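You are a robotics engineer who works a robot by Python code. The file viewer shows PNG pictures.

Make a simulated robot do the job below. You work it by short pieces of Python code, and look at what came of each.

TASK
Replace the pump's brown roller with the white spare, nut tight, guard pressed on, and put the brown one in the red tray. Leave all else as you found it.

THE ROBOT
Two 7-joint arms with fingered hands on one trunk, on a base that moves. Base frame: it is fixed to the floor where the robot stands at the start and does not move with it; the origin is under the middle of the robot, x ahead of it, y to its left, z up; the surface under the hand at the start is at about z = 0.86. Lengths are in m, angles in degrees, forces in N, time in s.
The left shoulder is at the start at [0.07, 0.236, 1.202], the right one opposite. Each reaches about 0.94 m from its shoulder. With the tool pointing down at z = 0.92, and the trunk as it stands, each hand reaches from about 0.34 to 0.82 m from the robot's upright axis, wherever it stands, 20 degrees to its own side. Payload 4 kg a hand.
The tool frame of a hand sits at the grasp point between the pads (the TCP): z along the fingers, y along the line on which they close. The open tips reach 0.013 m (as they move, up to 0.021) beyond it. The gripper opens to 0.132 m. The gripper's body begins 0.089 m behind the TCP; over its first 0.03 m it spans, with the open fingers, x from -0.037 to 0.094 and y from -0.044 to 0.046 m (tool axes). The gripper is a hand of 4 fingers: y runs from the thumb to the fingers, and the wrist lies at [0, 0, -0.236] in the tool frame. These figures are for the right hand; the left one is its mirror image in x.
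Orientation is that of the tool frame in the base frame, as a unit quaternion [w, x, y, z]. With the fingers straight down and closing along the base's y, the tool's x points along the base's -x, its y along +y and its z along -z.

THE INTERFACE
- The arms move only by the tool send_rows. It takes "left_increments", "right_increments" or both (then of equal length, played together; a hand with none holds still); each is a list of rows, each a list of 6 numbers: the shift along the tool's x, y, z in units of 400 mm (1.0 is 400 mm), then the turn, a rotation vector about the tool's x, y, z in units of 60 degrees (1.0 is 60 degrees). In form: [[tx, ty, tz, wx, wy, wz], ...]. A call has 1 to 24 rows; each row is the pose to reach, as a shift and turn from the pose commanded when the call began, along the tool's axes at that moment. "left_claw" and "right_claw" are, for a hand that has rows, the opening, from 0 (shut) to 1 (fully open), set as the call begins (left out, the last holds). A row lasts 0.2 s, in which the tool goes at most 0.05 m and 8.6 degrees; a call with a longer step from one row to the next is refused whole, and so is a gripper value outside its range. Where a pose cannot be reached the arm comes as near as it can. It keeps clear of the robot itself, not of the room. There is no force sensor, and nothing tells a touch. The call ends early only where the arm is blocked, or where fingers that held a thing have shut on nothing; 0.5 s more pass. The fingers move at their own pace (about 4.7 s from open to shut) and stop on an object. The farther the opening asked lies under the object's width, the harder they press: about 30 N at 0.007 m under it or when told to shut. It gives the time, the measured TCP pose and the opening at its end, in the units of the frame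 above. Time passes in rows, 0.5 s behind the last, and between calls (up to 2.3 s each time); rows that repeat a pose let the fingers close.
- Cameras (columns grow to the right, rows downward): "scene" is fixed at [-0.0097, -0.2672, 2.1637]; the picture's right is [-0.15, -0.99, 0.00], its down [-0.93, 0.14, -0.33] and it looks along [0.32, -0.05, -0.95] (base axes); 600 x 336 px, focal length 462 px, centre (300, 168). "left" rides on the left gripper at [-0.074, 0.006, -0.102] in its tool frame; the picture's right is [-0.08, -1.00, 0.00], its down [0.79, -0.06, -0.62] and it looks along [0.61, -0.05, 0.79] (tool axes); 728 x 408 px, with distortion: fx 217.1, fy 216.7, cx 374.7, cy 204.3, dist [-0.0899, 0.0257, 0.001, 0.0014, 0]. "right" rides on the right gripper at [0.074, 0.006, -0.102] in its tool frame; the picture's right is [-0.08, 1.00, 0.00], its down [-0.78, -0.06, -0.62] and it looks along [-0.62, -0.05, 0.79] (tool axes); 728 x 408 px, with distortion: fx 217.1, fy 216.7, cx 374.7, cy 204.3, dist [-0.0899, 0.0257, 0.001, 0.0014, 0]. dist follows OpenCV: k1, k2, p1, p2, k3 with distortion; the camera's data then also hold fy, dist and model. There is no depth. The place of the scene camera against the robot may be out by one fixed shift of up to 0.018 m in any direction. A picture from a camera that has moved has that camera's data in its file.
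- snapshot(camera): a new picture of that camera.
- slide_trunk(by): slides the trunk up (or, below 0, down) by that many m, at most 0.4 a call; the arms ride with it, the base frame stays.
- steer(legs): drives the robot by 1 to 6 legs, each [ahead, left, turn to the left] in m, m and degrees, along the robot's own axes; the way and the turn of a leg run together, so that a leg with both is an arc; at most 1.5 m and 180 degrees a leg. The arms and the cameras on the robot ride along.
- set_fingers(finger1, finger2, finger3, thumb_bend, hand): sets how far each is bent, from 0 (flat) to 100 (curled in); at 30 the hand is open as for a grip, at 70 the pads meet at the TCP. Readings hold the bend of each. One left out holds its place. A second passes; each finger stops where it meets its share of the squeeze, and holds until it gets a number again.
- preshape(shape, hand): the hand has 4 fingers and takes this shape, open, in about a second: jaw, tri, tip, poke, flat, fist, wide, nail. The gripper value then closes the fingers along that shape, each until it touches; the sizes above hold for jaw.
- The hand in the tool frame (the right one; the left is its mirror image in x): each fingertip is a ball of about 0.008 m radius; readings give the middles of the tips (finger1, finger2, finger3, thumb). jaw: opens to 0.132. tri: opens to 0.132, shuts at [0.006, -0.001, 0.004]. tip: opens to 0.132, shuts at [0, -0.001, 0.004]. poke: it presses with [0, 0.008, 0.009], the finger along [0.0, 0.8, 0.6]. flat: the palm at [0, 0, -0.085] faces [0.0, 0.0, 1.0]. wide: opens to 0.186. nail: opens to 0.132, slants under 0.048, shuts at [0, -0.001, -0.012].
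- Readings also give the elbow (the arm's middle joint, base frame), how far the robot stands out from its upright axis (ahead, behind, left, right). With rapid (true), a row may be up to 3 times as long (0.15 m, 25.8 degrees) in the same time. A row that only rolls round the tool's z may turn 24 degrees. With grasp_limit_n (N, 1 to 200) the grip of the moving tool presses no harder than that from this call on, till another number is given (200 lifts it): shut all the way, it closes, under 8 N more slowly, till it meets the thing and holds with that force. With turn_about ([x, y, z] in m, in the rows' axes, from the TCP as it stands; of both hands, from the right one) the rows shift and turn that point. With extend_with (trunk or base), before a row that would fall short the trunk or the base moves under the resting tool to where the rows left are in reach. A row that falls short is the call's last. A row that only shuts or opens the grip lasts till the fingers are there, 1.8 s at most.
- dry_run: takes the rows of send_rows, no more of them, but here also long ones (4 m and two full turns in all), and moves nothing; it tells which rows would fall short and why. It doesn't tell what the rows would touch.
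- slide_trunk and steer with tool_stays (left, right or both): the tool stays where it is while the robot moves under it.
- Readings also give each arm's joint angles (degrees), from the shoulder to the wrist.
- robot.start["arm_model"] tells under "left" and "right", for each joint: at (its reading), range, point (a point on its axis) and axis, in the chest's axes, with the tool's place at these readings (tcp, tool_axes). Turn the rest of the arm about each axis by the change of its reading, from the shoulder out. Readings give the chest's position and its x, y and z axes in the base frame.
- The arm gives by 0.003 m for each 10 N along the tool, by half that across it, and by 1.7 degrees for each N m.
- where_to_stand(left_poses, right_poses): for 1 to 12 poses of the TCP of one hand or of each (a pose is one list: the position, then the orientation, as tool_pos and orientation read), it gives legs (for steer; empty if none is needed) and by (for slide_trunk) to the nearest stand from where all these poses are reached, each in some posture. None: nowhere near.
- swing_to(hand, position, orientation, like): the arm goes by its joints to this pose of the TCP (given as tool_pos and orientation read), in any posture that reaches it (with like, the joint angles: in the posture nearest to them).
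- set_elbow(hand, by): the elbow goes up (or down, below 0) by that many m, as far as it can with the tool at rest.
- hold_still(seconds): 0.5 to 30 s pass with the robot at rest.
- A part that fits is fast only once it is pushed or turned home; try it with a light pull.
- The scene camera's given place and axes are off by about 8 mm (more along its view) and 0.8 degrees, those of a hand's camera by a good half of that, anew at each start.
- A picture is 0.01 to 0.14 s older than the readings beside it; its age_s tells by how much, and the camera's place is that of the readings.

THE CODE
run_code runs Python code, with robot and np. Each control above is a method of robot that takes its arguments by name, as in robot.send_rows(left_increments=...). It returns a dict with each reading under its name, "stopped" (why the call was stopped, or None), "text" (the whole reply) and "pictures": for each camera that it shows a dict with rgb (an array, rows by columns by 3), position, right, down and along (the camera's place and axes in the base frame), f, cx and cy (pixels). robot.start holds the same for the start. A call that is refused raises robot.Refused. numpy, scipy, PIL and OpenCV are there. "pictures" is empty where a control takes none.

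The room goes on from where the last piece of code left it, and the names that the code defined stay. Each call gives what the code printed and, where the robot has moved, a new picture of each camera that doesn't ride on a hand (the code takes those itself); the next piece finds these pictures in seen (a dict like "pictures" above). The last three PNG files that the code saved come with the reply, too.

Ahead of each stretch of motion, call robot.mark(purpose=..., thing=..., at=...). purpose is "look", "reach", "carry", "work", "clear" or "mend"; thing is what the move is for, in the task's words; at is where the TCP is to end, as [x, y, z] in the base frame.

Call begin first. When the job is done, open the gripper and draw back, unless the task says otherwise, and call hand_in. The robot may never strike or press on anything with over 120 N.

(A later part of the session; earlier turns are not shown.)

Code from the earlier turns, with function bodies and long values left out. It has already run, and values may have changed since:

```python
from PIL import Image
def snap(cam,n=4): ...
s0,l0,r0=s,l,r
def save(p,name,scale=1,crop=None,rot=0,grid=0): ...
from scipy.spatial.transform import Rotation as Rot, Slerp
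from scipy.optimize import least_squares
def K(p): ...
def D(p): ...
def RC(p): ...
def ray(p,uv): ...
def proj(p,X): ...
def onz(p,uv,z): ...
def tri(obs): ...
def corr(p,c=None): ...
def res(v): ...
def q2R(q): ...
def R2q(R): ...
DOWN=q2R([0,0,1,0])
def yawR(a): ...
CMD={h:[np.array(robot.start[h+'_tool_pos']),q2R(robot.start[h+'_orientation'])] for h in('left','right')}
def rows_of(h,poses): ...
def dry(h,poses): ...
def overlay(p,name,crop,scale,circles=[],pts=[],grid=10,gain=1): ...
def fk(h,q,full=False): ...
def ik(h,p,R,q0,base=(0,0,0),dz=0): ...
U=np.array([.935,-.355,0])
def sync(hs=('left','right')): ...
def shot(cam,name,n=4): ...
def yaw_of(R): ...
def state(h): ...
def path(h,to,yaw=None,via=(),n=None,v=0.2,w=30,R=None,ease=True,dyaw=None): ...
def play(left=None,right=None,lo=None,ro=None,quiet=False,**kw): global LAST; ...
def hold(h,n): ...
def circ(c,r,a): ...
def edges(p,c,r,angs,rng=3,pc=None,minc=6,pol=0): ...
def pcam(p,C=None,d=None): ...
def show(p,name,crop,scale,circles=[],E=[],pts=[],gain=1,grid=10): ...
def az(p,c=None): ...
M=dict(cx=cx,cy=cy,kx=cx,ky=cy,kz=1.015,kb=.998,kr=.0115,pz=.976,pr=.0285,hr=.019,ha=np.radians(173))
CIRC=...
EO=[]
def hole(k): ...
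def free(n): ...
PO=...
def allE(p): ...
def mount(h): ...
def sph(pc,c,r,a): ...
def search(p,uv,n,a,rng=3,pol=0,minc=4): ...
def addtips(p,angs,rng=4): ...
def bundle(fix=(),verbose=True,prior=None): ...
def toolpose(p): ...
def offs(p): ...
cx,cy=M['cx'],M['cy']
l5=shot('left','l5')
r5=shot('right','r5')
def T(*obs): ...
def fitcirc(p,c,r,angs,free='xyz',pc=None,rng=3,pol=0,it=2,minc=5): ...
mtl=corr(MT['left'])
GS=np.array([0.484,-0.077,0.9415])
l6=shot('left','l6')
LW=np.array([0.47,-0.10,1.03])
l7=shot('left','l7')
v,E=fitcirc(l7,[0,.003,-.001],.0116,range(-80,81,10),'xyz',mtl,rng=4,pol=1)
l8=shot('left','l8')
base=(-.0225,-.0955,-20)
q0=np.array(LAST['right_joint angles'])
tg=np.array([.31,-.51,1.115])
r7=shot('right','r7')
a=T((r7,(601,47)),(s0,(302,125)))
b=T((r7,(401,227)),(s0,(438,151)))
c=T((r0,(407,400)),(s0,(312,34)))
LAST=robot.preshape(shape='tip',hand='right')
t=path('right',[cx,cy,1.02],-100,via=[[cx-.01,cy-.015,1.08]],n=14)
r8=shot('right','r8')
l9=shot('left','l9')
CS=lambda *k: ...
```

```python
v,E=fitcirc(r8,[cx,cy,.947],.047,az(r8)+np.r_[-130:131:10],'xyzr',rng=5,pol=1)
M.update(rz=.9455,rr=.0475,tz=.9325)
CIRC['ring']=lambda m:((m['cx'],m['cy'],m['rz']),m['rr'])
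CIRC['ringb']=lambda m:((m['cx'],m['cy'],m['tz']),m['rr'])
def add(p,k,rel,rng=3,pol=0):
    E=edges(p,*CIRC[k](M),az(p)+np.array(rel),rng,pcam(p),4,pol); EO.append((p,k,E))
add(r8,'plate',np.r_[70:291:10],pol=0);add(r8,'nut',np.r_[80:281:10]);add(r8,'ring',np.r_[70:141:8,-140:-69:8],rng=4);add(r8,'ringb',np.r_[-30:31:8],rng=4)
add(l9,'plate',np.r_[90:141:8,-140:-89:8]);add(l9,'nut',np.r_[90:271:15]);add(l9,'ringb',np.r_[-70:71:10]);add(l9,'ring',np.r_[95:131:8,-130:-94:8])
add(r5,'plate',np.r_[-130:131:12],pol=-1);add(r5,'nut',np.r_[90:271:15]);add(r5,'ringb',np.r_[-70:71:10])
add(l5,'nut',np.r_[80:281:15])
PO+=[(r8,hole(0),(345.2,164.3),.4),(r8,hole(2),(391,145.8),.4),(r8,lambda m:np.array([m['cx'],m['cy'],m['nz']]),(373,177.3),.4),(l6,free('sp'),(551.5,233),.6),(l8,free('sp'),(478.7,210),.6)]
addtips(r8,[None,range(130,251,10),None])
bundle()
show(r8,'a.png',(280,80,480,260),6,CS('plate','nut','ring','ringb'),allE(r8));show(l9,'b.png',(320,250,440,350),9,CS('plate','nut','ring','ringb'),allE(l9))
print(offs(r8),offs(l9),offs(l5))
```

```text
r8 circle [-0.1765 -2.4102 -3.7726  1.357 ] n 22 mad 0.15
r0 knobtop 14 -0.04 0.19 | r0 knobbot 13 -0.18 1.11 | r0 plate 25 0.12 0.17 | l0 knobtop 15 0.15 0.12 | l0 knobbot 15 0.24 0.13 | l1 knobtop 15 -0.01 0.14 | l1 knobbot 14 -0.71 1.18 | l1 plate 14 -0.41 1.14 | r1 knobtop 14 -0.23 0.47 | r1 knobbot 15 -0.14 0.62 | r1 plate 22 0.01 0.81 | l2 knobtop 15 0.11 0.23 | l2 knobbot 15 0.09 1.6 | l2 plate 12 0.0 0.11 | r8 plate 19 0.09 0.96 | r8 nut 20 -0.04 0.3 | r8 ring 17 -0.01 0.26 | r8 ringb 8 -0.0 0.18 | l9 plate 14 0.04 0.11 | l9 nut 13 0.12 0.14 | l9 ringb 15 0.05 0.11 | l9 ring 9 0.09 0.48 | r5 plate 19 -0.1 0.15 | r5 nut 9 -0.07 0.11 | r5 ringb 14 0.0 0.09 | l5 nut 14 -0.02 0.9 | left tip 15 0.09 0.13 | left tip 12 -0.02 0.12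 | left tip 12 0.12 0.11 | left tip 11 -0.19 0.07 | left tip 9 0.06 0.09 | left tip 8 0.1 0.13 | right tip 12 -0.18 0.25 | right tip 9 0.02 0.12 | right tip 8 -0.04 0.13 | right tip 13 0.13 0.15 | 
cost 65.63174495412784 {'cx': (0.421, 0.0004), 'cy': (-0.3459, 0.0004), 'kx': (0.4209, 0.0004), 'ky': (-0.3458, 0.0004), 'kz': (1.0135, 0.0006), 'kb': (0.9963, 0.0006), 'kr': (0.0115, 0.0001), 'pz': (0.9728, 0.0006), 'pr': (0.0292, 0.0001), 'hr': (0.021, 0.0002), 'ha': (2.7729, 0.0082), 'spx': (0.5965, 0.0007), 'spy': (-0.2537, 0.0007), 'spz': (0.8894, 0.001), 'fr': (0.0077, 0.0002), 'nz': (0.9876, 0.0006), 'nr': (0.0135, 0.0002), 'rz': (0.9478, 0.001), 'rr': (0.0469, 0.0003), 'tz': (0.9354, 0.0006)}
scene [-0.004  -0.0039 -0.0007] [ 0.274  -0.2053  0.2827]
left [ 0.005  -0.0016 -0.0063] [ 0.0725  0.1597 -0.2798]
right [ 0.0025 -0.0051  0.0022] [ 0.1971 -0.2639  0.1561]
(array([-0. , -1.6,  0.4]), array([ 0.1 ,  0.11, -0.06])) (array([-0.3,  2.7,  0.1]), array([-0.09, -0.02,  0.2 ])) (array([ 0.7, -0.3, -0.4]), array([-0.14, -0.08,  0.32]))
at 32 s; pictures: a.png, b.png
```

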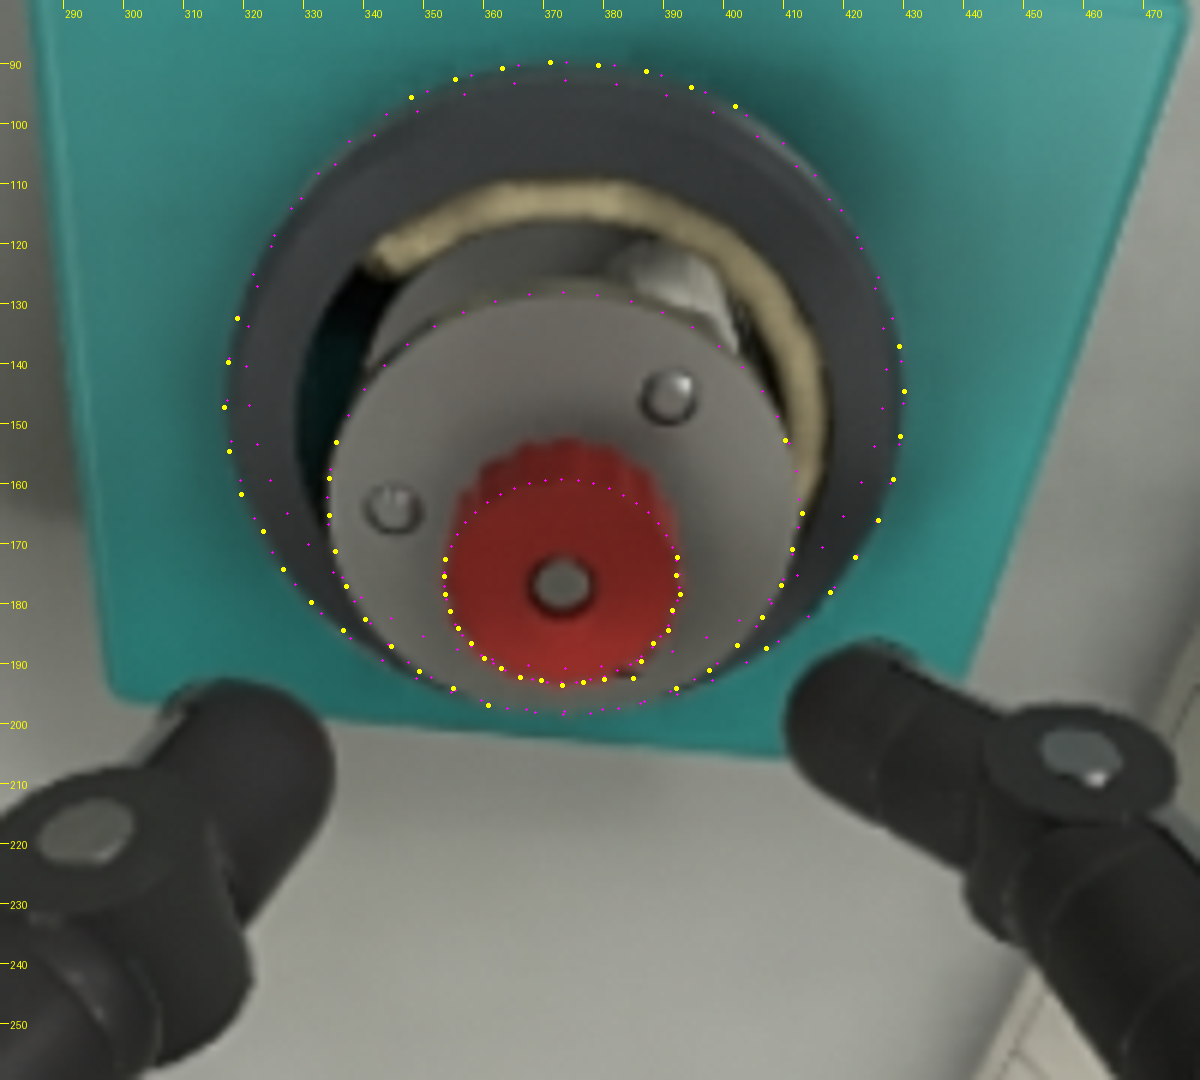

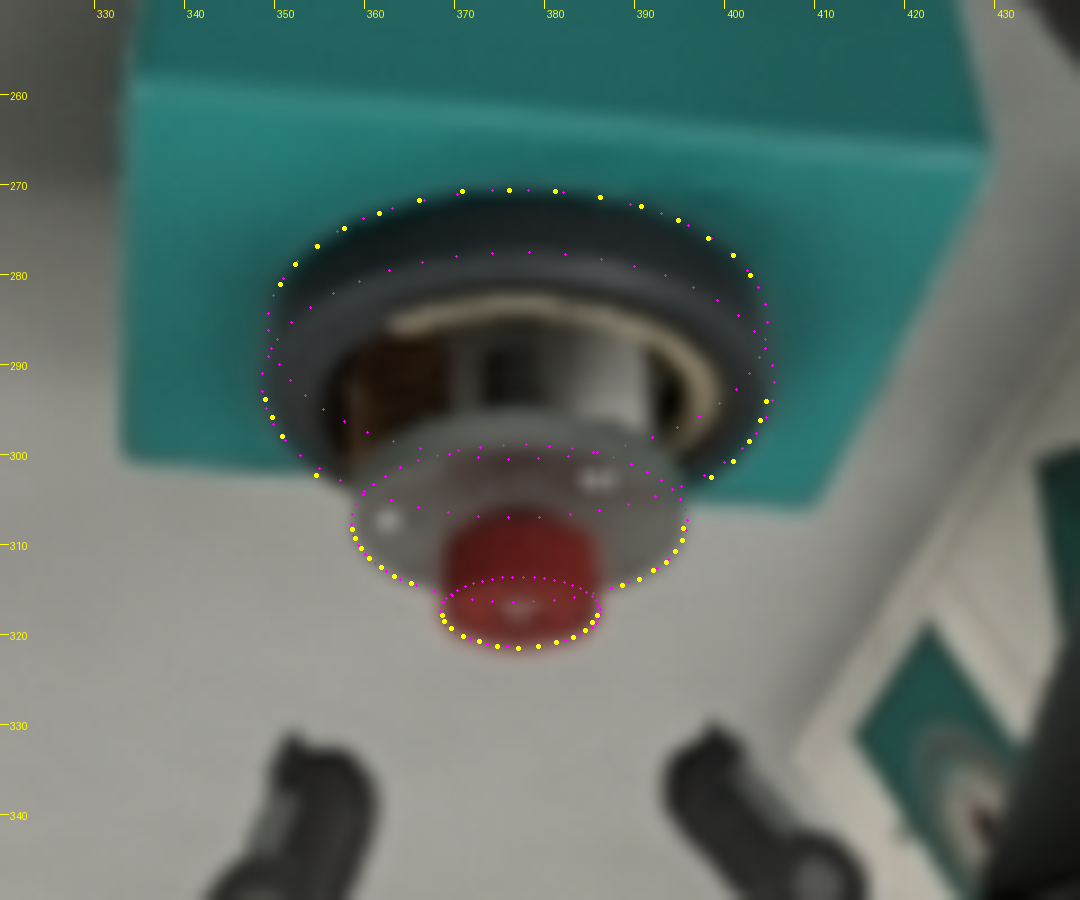

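```python
cx,cy=M['cx'],M['cy']
a,R=toolpose(r8); CMD['right'][0]=a+[0,.0002,0]
NZ=0.9874
play(right=path('right',[cx,cy,NZ],-100,n=4))
r9=shot('right','r9')
play(right=hold('right',1),ro=0.0,grasp_limit_n=25)
r10=shot('right','r10');l10=shot('left','l10')
show(r9,'a.png',(280,90,480,270),5,CS('plate','nut','ring'));show(r10,'b.png',(280,90,480,270),5,CS('plate','nut','ring'));show(l10,'c.png',(320,250,440,350),9,CS('plate','nut'))
```

```text
t=33.4 right pos [ 0.4209 -0.3443  0.9869] yaw -99.8 err mm [-0.1  1.6 -0.5] rot [-0.07  0.09  0.18] open 0.0431 stop None
   q [126.4, 18.9, -120.7, 105.5, -63.9, 28.4, 163.8] tips [[0.0231, 0.1029, -0.0123], [0.0007, 0.0294, 0.0049], [-0.0225, 0.1011, -0.0109], [-0.0008, -0.0318, 0.0047]] chest [-0.0212, -0.093, 1.2003]
t=35.3 right pos [ 0.4213 -0.3446  0.9862] yaw -99.8 err mm [ 0.3  1.3 -1.2] rot [-0.07  0.09  0.18] open 0.0212 stop None
   q [126.4, 18.9, -120.7, 105.7, -63.8, 28.2, 163.8] tips [[0.0227, 0.0918, -0.0033], [-0.0002, 0.0183, 0.005], [-0.0227, 0.0875, -0.0013], [-0.0002, -0.0173, 0.0027]] chest [-0.0209, -0.0931, 1.2002]
at 35 s; pictures: scene, a.png, b.png, c.png
```

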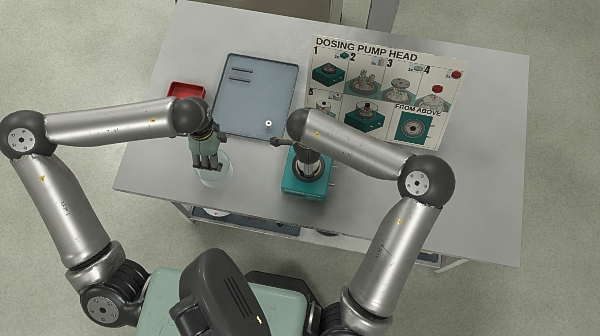

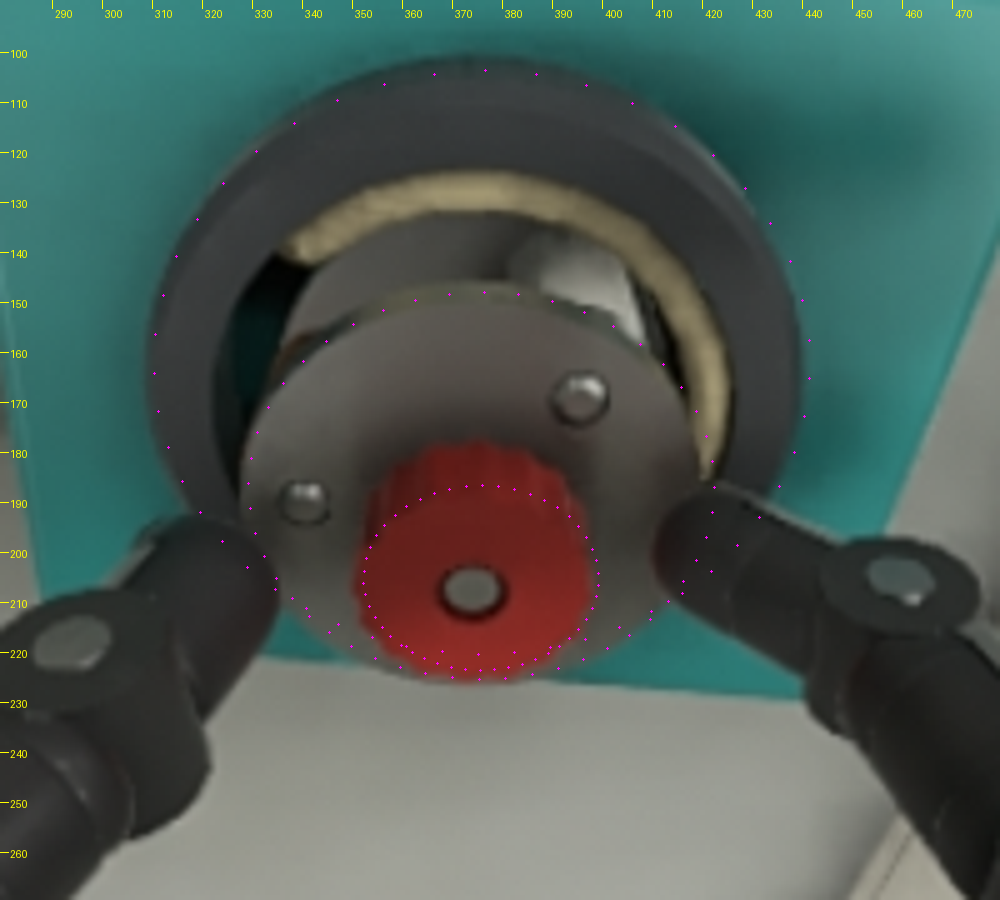

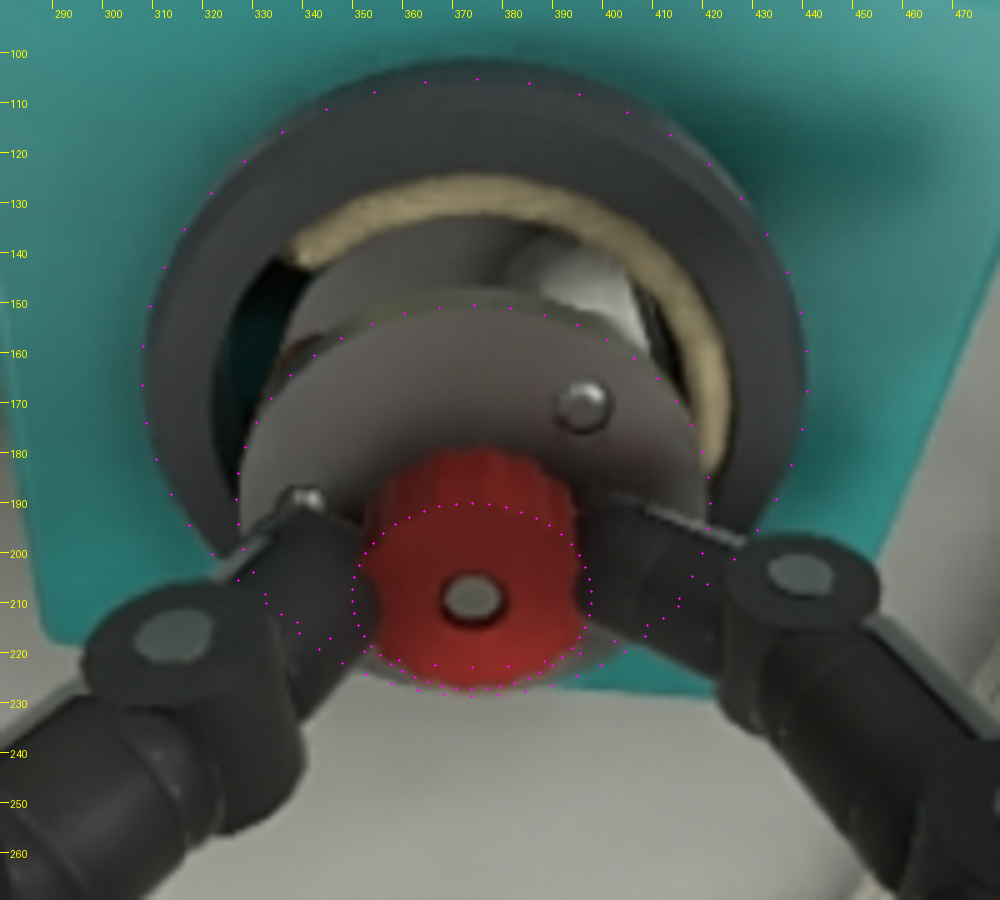

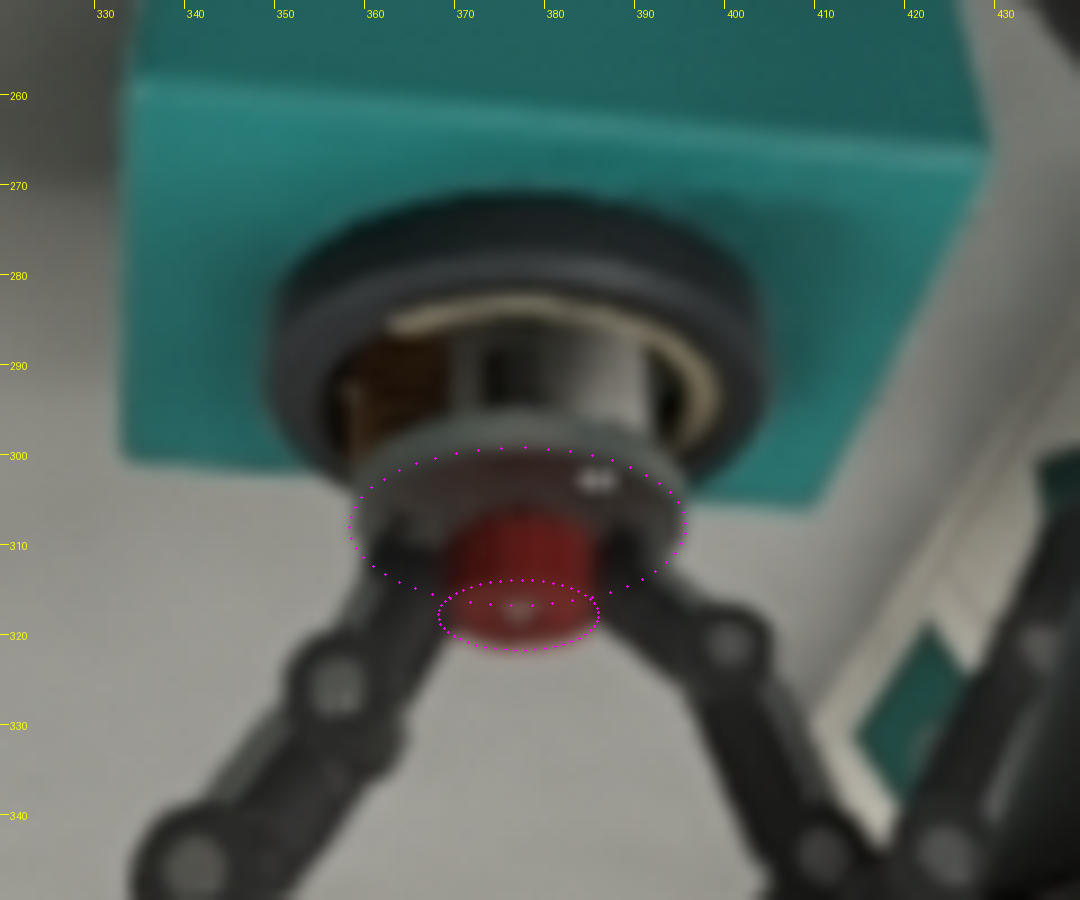

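```python
robot.mark(purpose='work',thing="the nut",at=[cx,cy,NZ+.002])
YAW=-100
def turn(h,d,dz,w=85,n=None,**kw):
    global YAW
    t=path(h,CMD[h][0]+[0,0,dz],YAW+d,dyaw=d,w=w,n=n); YAW+=d; play(**{h:t},**kw)
turn('right',90,.0005,w=60)
r11=shot('right','r11');l11=shot('left','l11')
show(r11,'b.png',(280,90,480,270),5,CS('plate','nut','ring'),pts=[hole(k)(M) for k in range(3)]);show(l11,'c.png',(320,250,440,350),9,CS('plate','nut'),pts=[hole(k)(M) for k in range(3)])
```

```text
t=37.6 right pos [ 0.4203 -0.3443  0.9861] yaw -10.1 err mm [-0.7  1.6 -1.8] rot [ 0.13  0.22 -0.1 ] open 0.0211 stop None
   q [132.0, 15.7, -128.8, 106.7, -54.4, 31.6, 77.3] tips [[0.0228, 0.0813, 0.0031], [-0.0002, 0.0169, 0.0053], [-0.023, 0.0828, 0.003], [0.0, -0.0191, 0.0035]] chest [-0.021, -0.0931, 1.2004]
at 38 s; pictures: scene, b.png, c.png
```

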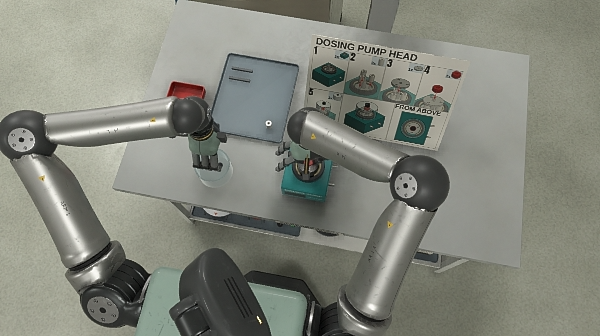

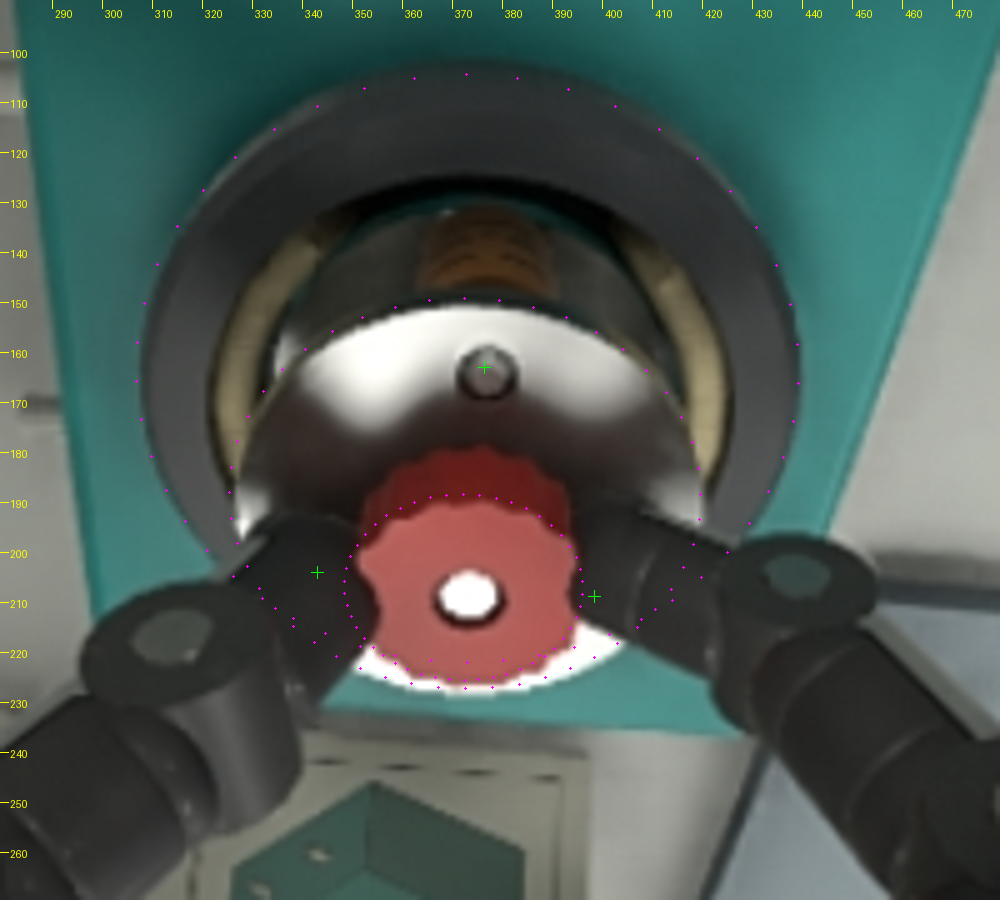

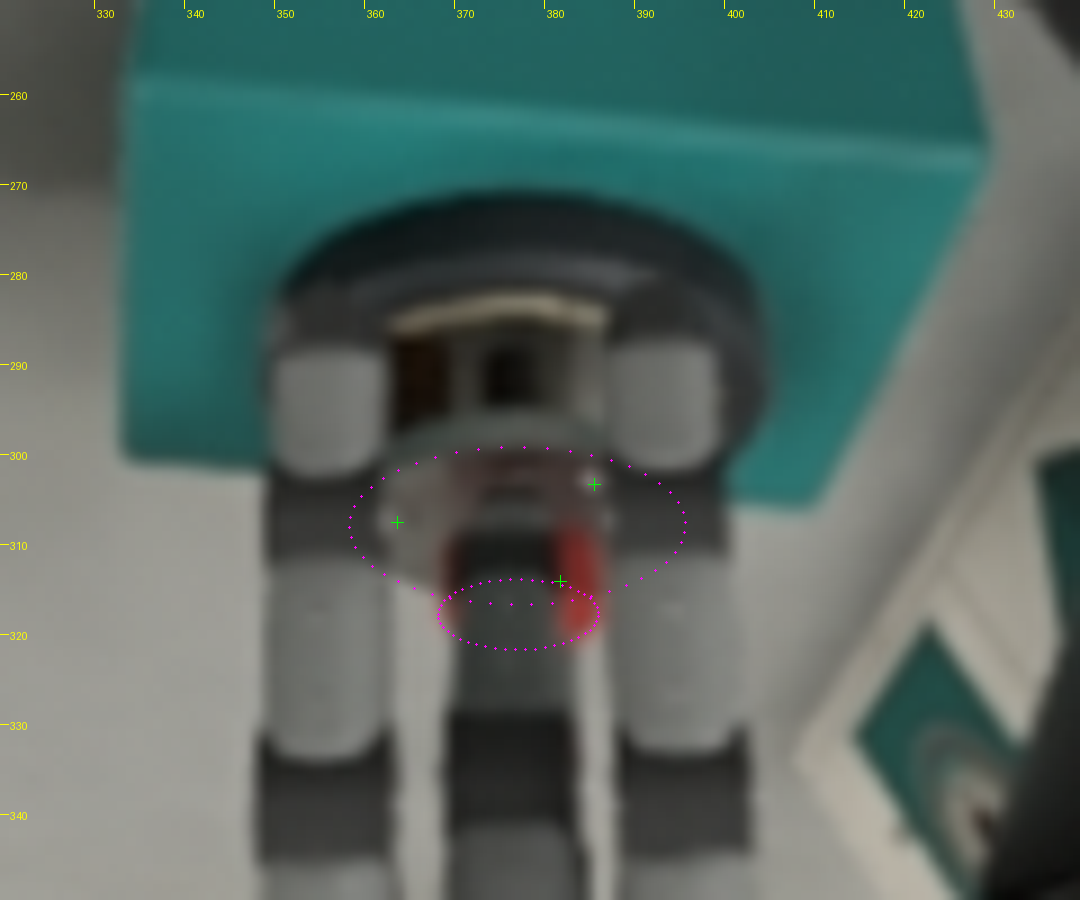

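```python
turn('right',230,.0013)
r12=shot('right','r12');l12=shot('left','l12')
show(r12,'b.png',(280,90,480,270),5,CS('plate','nut','ring'),pts=[hole(k)(M) for k in range(3)])
def side(ps,name,crop,scale,gain=1):
    ims=[np.array(Image.fromarray(np.clip(p['rgb']*float(gain),0,255).astype(np.uint8)).crop(crop).resize(((crop[2]-crop[0])*scale,(crop[3]-crop[1])*scale),Image.BICUBIC)) for p in ps]
    Image.fromarray(np.hstack(ims)).save(name)
side([l10,l12],'c.png',(350,285,405,335),14,1.5)
side([r10,r11,r12],'a.png',(340,165,410,235),8,1.5)
```

```text
t=40.8 right pos [ 0.4201 -0.3452  0.9884] yaw -139.9 err mm [-0.9  0.7 -0.8] rot [0.03 0.25 0.13] open 0.0209 stop None
   q [133.7, 14.4, -131.1, 107.0, -51.3, 32.6, -151.7] tips [[0.0228, 0.0813, 0.0031], [-0.0002, 0.0169, 0.0053], [-0.023, 0.0828, 0.003], [0.0, -0.0191, 0.0035]] chest [-0.0208, -0.0935, 1.2012]
at 41 s; pictures: scene, b.png, c.png, a.png
```

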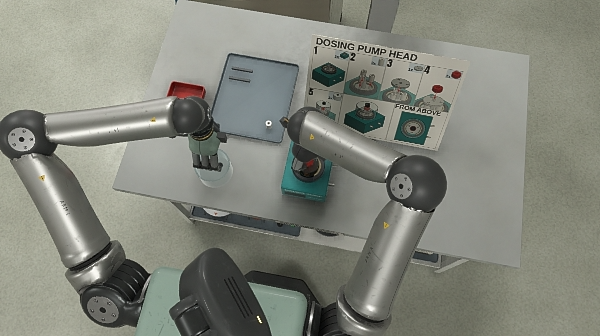

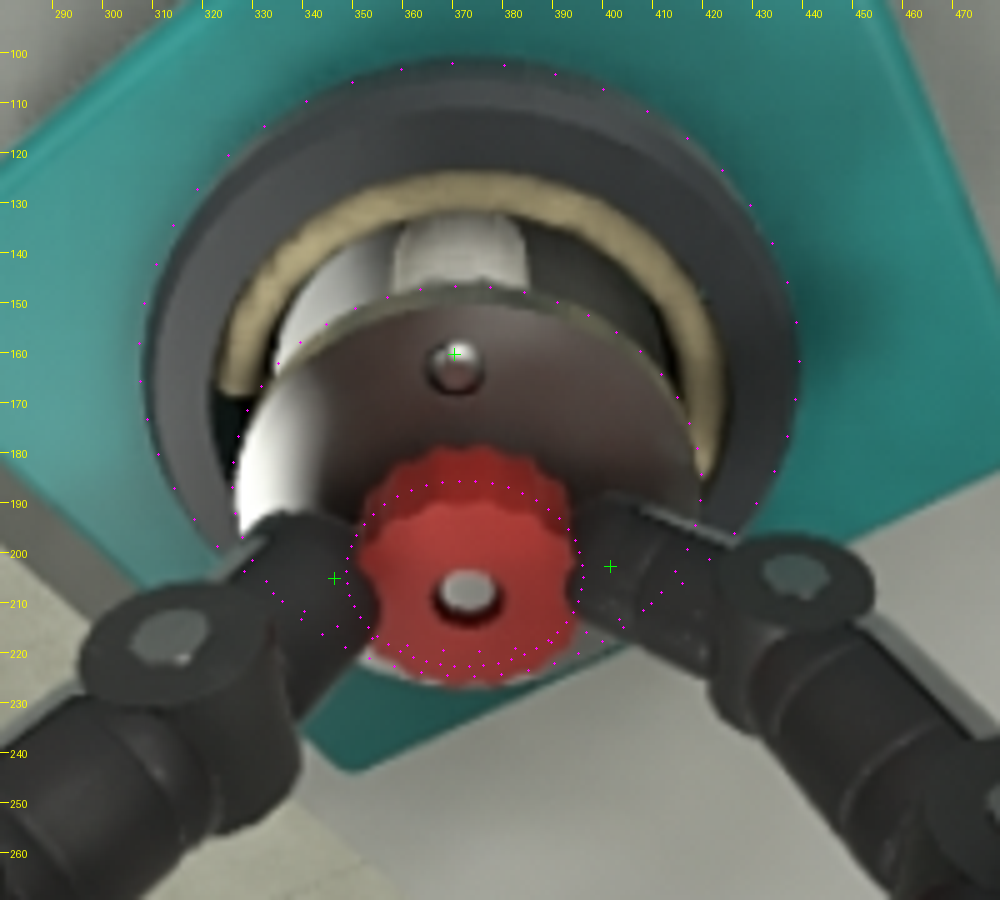

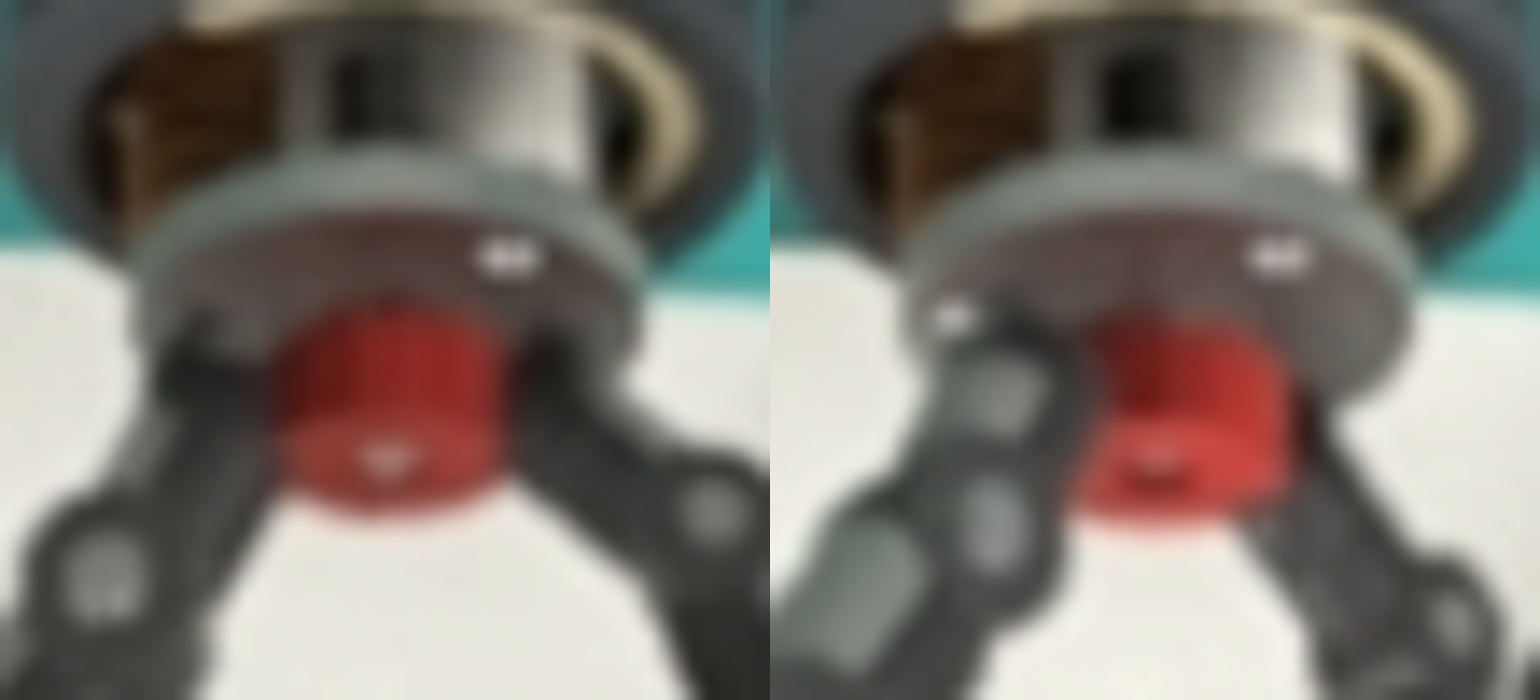

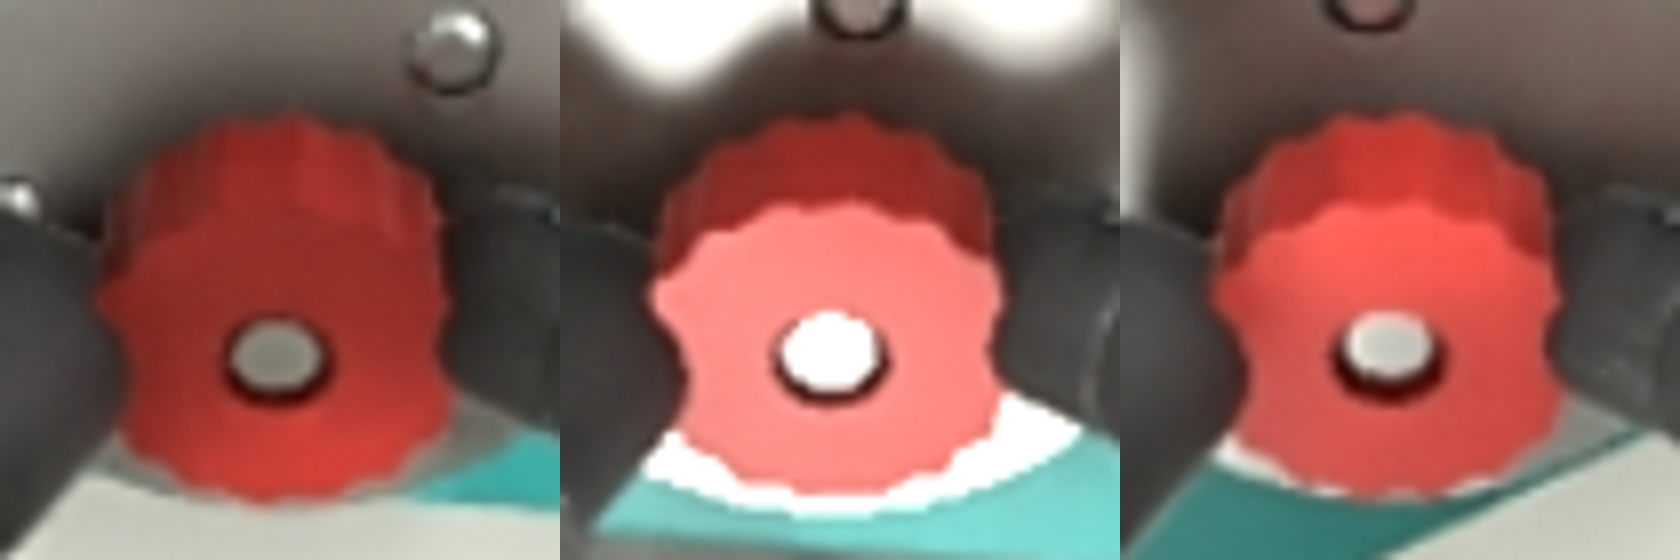

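```python
turn('right',10,.0025,n=2)
r13=shot('right','r13');l13=shot('left','l13')
side([l10,l12,l13],'c.png',(355,290,400,335),12,1.5)
side([r10,r12,r13],'a.png',(340,145,410,235),8,1.5)
```

```text
t=41.5 right pos [ 0.4211 -0.3437  0.9896] yaw -130.1 err mm [ 0.1  2.2 -2.1] rot [-0.2   0.16 -0.1 ] open 0.0205 stop None
   q [134.7, 13.7, -132.3, 107.3, -49.8, 32.9, -160.9] tips [[0.0228, 0.0813, 0.0031], [-0.0002, 0.0169, 0.0053], [-0.023, 0.0828, 0.003], [0.0, -0.0191, 0.0035]] chest [-0.0194, -0.0938, 1.1998]
at 42 s; pictures: scene, c.png, a.png
```

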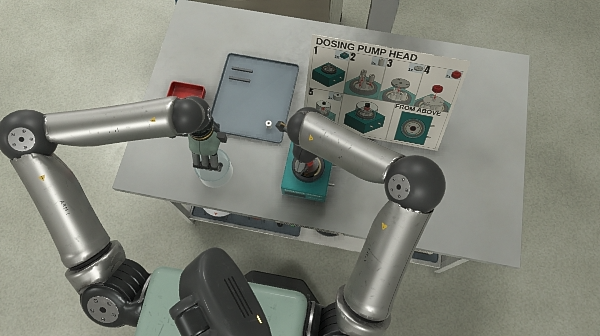

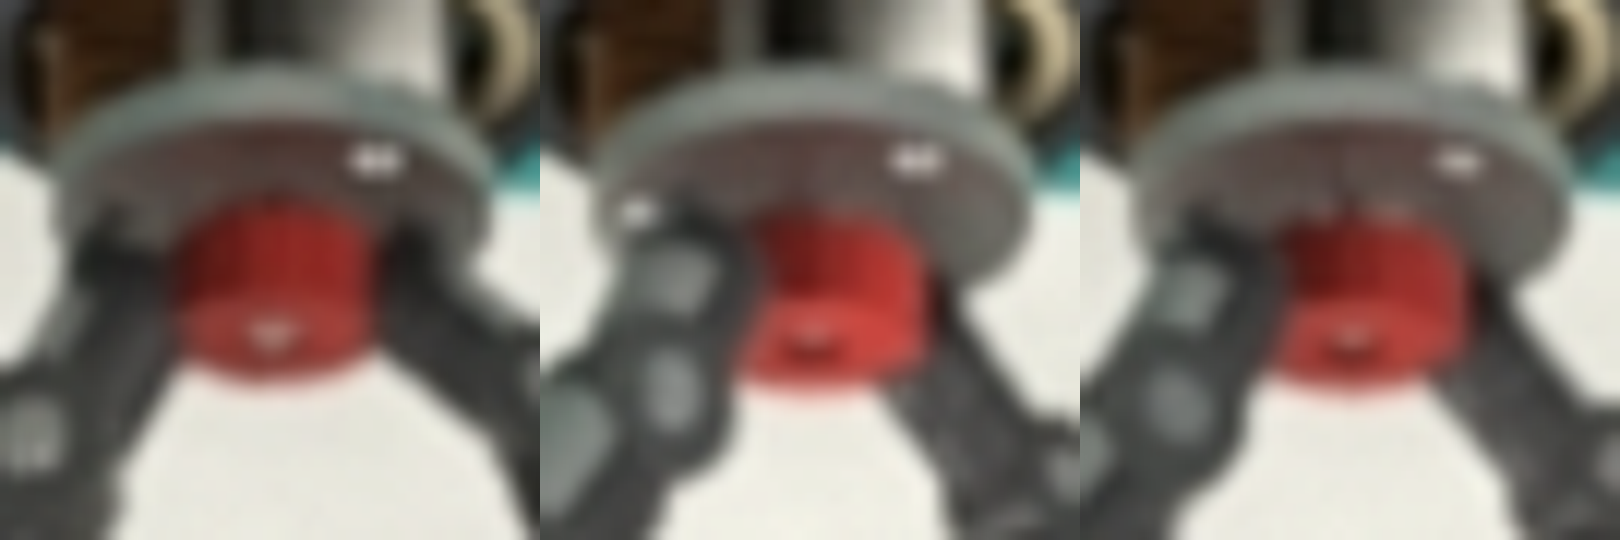

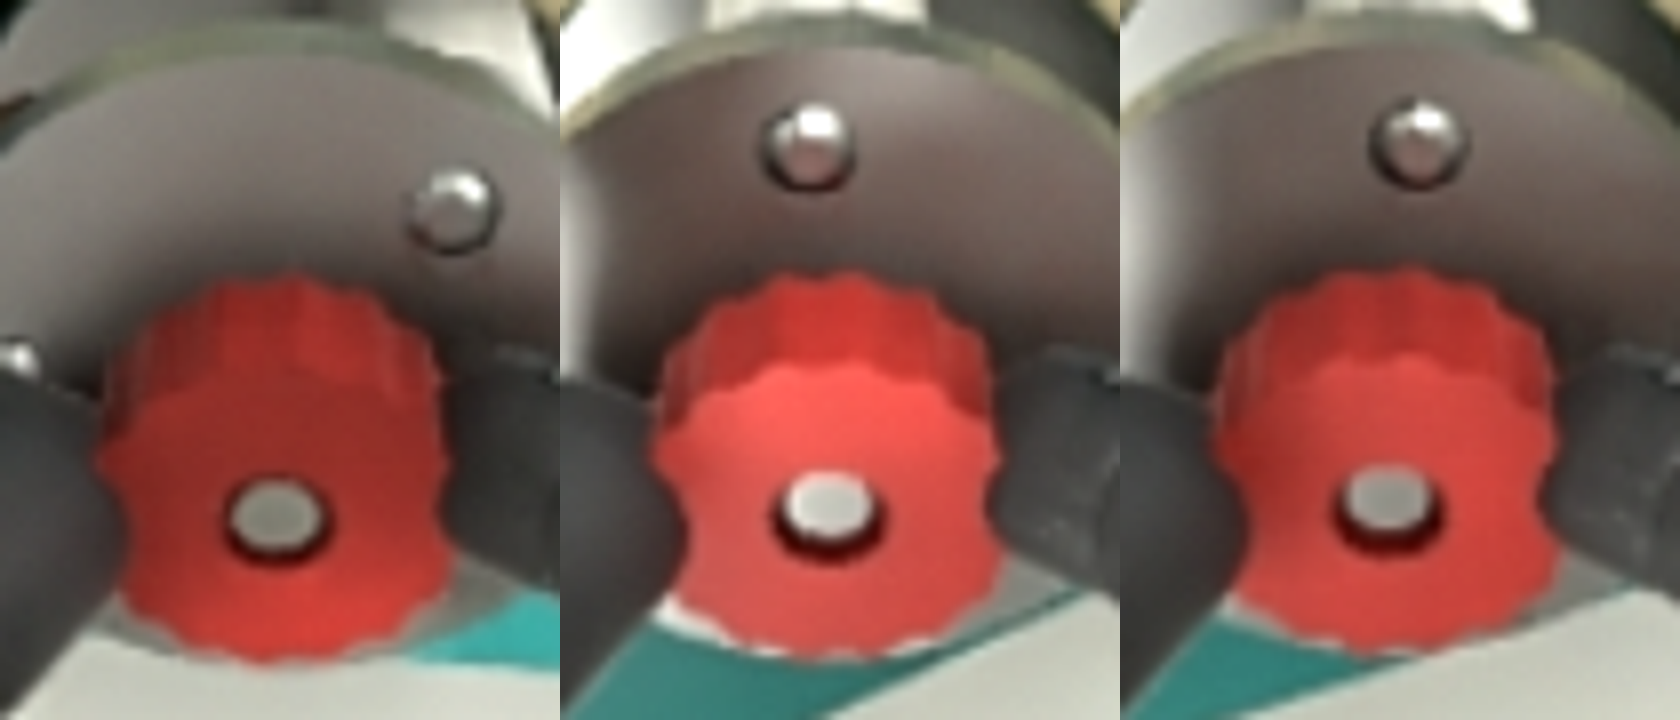

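```python
def rewind(d,z):
    play(right=hold('right',1),ro=0.040,quiet=True)
    assert LAST['right_opening']>.035
    turn('right',d,z-CMD['right'][0][2],w=88,quiet=True)
rewind(-330,NZ+.0013); state('right')
r14=shot('right','r14')
play(right=hold('right',1),ro=0.0,grasp_limit_n=18)
turn('right',330,.0013+.0025)
r15=shot('right','r15');l15=shot('left','l15')
side([l10,l13,l15],'c.png',(355,290,400,335),12,1.5)
side([r14,r13,r15],'a.png',(340,145,410,235),8,1.5)
```

```text
t=48.0 right pos [ 0.4208 -0.3448  0.9879] yaw -100.3 err mm [-0.2  1.1 -0.8] rot [ 0.   0.  -0.3] open 0.0419 stop None
   q [121.1, 21.1, -113.3, 104.4, -71.9, 25.0, 161.8] tips [[0.0235, 0.1024, -0.0122], [-0.0005, 0.0286, 0.0055], [-0.0229, 0.1017, -0.0124], [0.0001, -0.0305, 0.0024]] chest [-0.0201, -0.0939, 1.2009]
t=49.9 right pos [ 0.4207 -0.3433  0.9884] yaw -100.1 err mm [-0.3  2.6 -0.3] rot [-0.16  0.01 -0.14] open 0.0223 stop None
   q [121.1, 21.0, -113.3, 104.5, -71.8, 24.9, 161.7] tips [[0.0226, 0.0912, -0.0032], [0.0011, 0.018, 0.0051], [-0.0232, 0.0911, -0.0037], [0.0008, -0.0191, 0.0025]] chest [-0.02, -0.0936, 1.2009]
t=54.4 right pos [ 0.4223 -0.3428  0.9892] yaw -130.1 err mm [ 1.3  3.1 -3.3] rot [-0.35  0.21 -0.1 ] open 0.0213 stop None
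   q [133.7, 14.3, -130.6, 106.8, -52.1, 32.7, -161.7] tips [[0.0231, 0.0781, 0.0024], [0.0011, 0.018, 0.0051], [-0.0239, 0.0778, 0.0039], [0.0008, -0.0191, 0.0025]] chest [-0.0199, -0.0936, 1.2008]
at 54 s; pictures: scene, c.png, a.png
```

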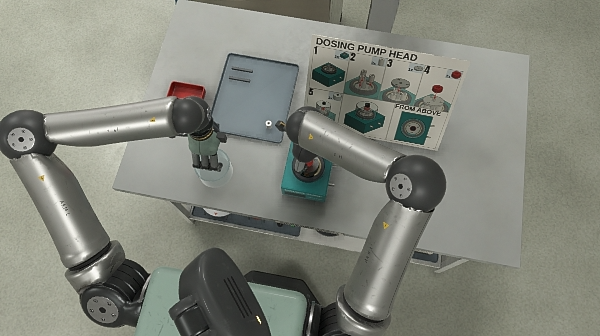

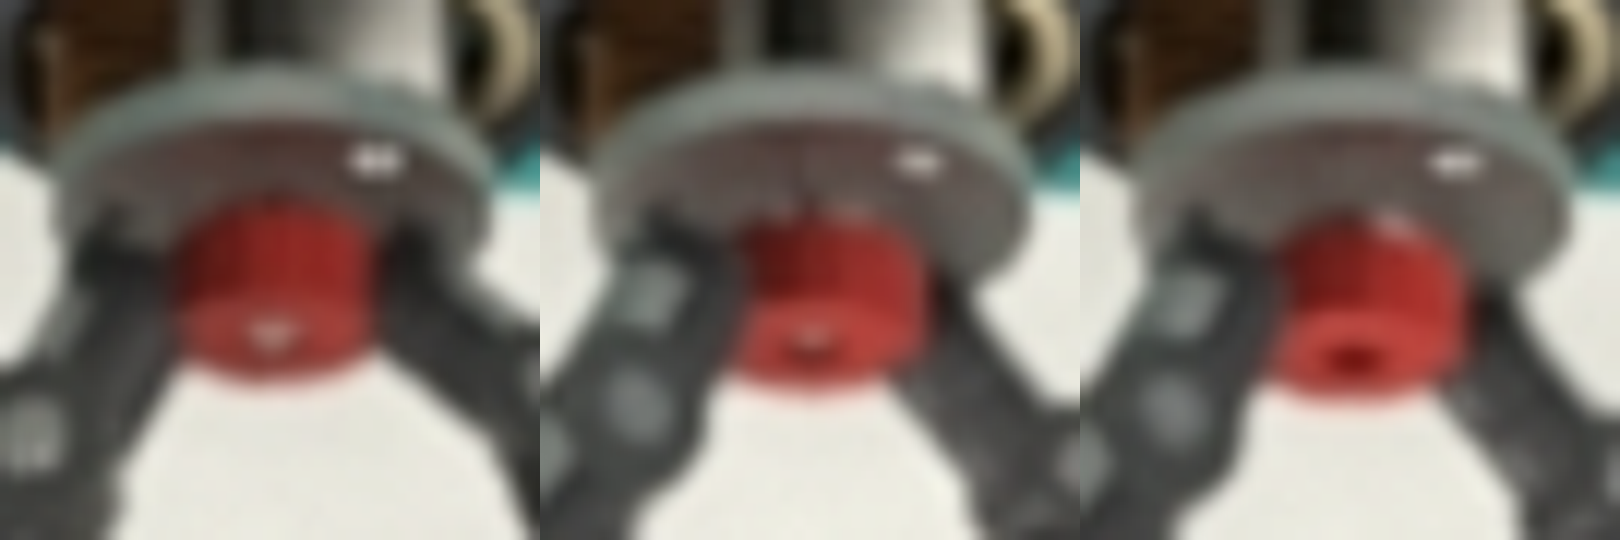

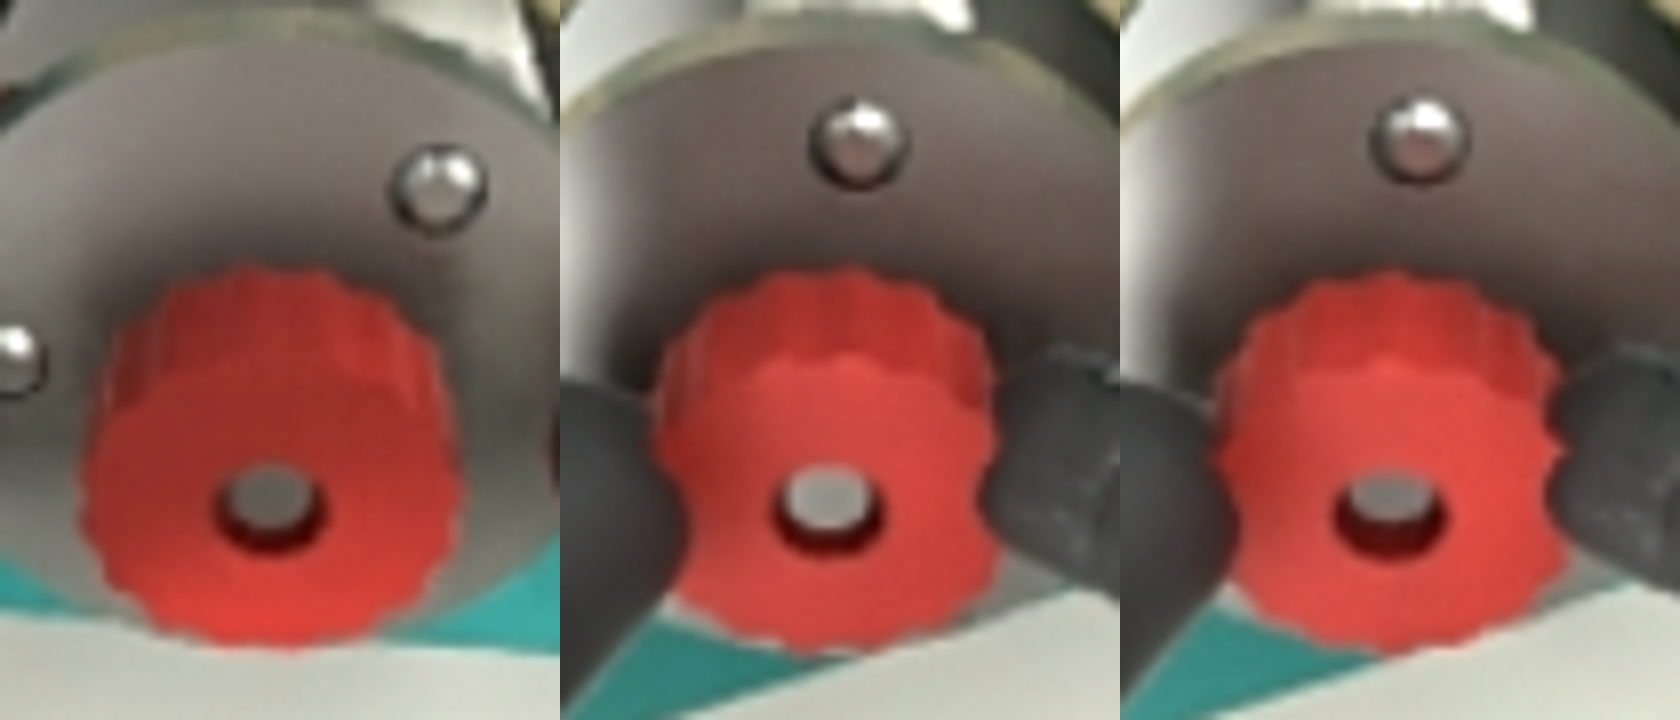

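```python
def locate(p,items,rng=4,it=2,verbose=True,pts=()):
    # pose of a picture against the fixed pump
    d=np.zeros(6); A=lambda E,i:np.array([e[i] for e in E])
    for j in range(it):
        pc=pcam(p,None,d); EE=[(k,edges(p,*CIRC[k](M),az(p)+np.array(rel),rng if j==0 else 2,pc,3,0)) for k,rel in items]
        def f(d):
            pc=pcam(p,None,d);o=[]
            for k,E in EE:
                if E:
                    e=np.sum((proj(pc,circ(*CIRC[k](M),A(E,0)))-A(E,1))*A(E,2),1)/.4; o+=list(np.sign(e)*np.sqrt(np.log1p(e*e)))
            for X,uv in pts: o+=list((proj(pc,X)[0]-uv)/.3)
            return np.r_[o,d/np.r_[[.001]*3,[.003]*3]]
        d=least_squares(f,d,x_scale=.001).x
    p['d']=d
    if verbose: print(p['name'],'tool',toolpose(p)[0],'off',*offs(p))
    return EE
v,E=fitcirc(r8,[cx,cy,.9485],.0372,az(r8)+np.r_[-40:61:8],'r',rng=3)
M.update(iz=.9485,ir=v[3]); CIRC['inner']=lambda m:((m['cx'],m['cy'],m['iz']),m['ir'])
IT=[('ring',np.r_[60:101:5,-100:-59:5]),('ringb',np.r_[-35:36:5]),('plate',np.r_[60:81:5,-80:-59:5])]
for p in(r9,r10,r11,r12,r13,r14,r15):
    EE=locate(p,IT); p['EE']=EE
    fitcirc(p,[cx,cy,.9876+(.0013 if p in(r12,r13,r14) else 0) if False else .989],.0135,az(p)+np.r_[140:221:5],'z',rng=3)
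show(r15,'a.png',(280,90,480,270),5,CS('plate','nut','ring'),[e for k,E in EE for e in E])
```

```text
r8 circle [ 0.421  -0.3459  0.9485  0.0357] n 13 mad 0.36
r9 tool [ 0.4205 -0.346   0.9878] off [-0.5 -0.1  0.4] [0.03 0.01 0.17]
r9 circle [ 0.421  -0.3459  0.9894  0.0135] n 17 mad 0.73
r10 tool [ 0.4205 -0.346   0.9861] off [-0.5 -0.1 -1.3] [0.09 0.07 0.17]
r10 circle [ 0.421  -0.3459  0.9882  0.0135] n 17 mad 0.78
r11 tool [ 0.4212 -0.346   0.9866] off [ 0.2 -0.1 -1.3] [ 0.11  0.19 -0.15]
r11 circle [ 0.421  -0.3459  0.9877  0.0135] n 17 mad 0.2
r12 tool [ 0.421  -0.346   0.9877] off [ 0.  -0.1 -1.5] [0.12 0.11 0.13]
r12 circle [ 0.421  -0.3459  0.9896  0.0135] n 17 mad 0.4
r13 tool [ 0.421  -0.346   0.9885] off [ 0.  -0.1 -3.2] [-0.21 -0.11 -0.1 ]
r13 circle [ 0.421  -0.3459  0.9898  0.0135] n 16 mad 0.55
r14 tool [ 0.4209 -0.3461  0.989 ] off [-0.1 -0.2  0.3] [-0.01 -0.06 -0.35]
r14 circle [ 0.421  -0.3459  0.9896  0.0135] n 17 mad 0.43
r15 tool [ 0.4212 -0.3455  0.9899] off [ 0.1  0.3 -2.6] [-0.27  0.05 -0.13]
r15 circle [ 0.421  -0.3459  0.9901  0.0135] n 16 mad 0.25
at 54 s; pictures: a.png
```

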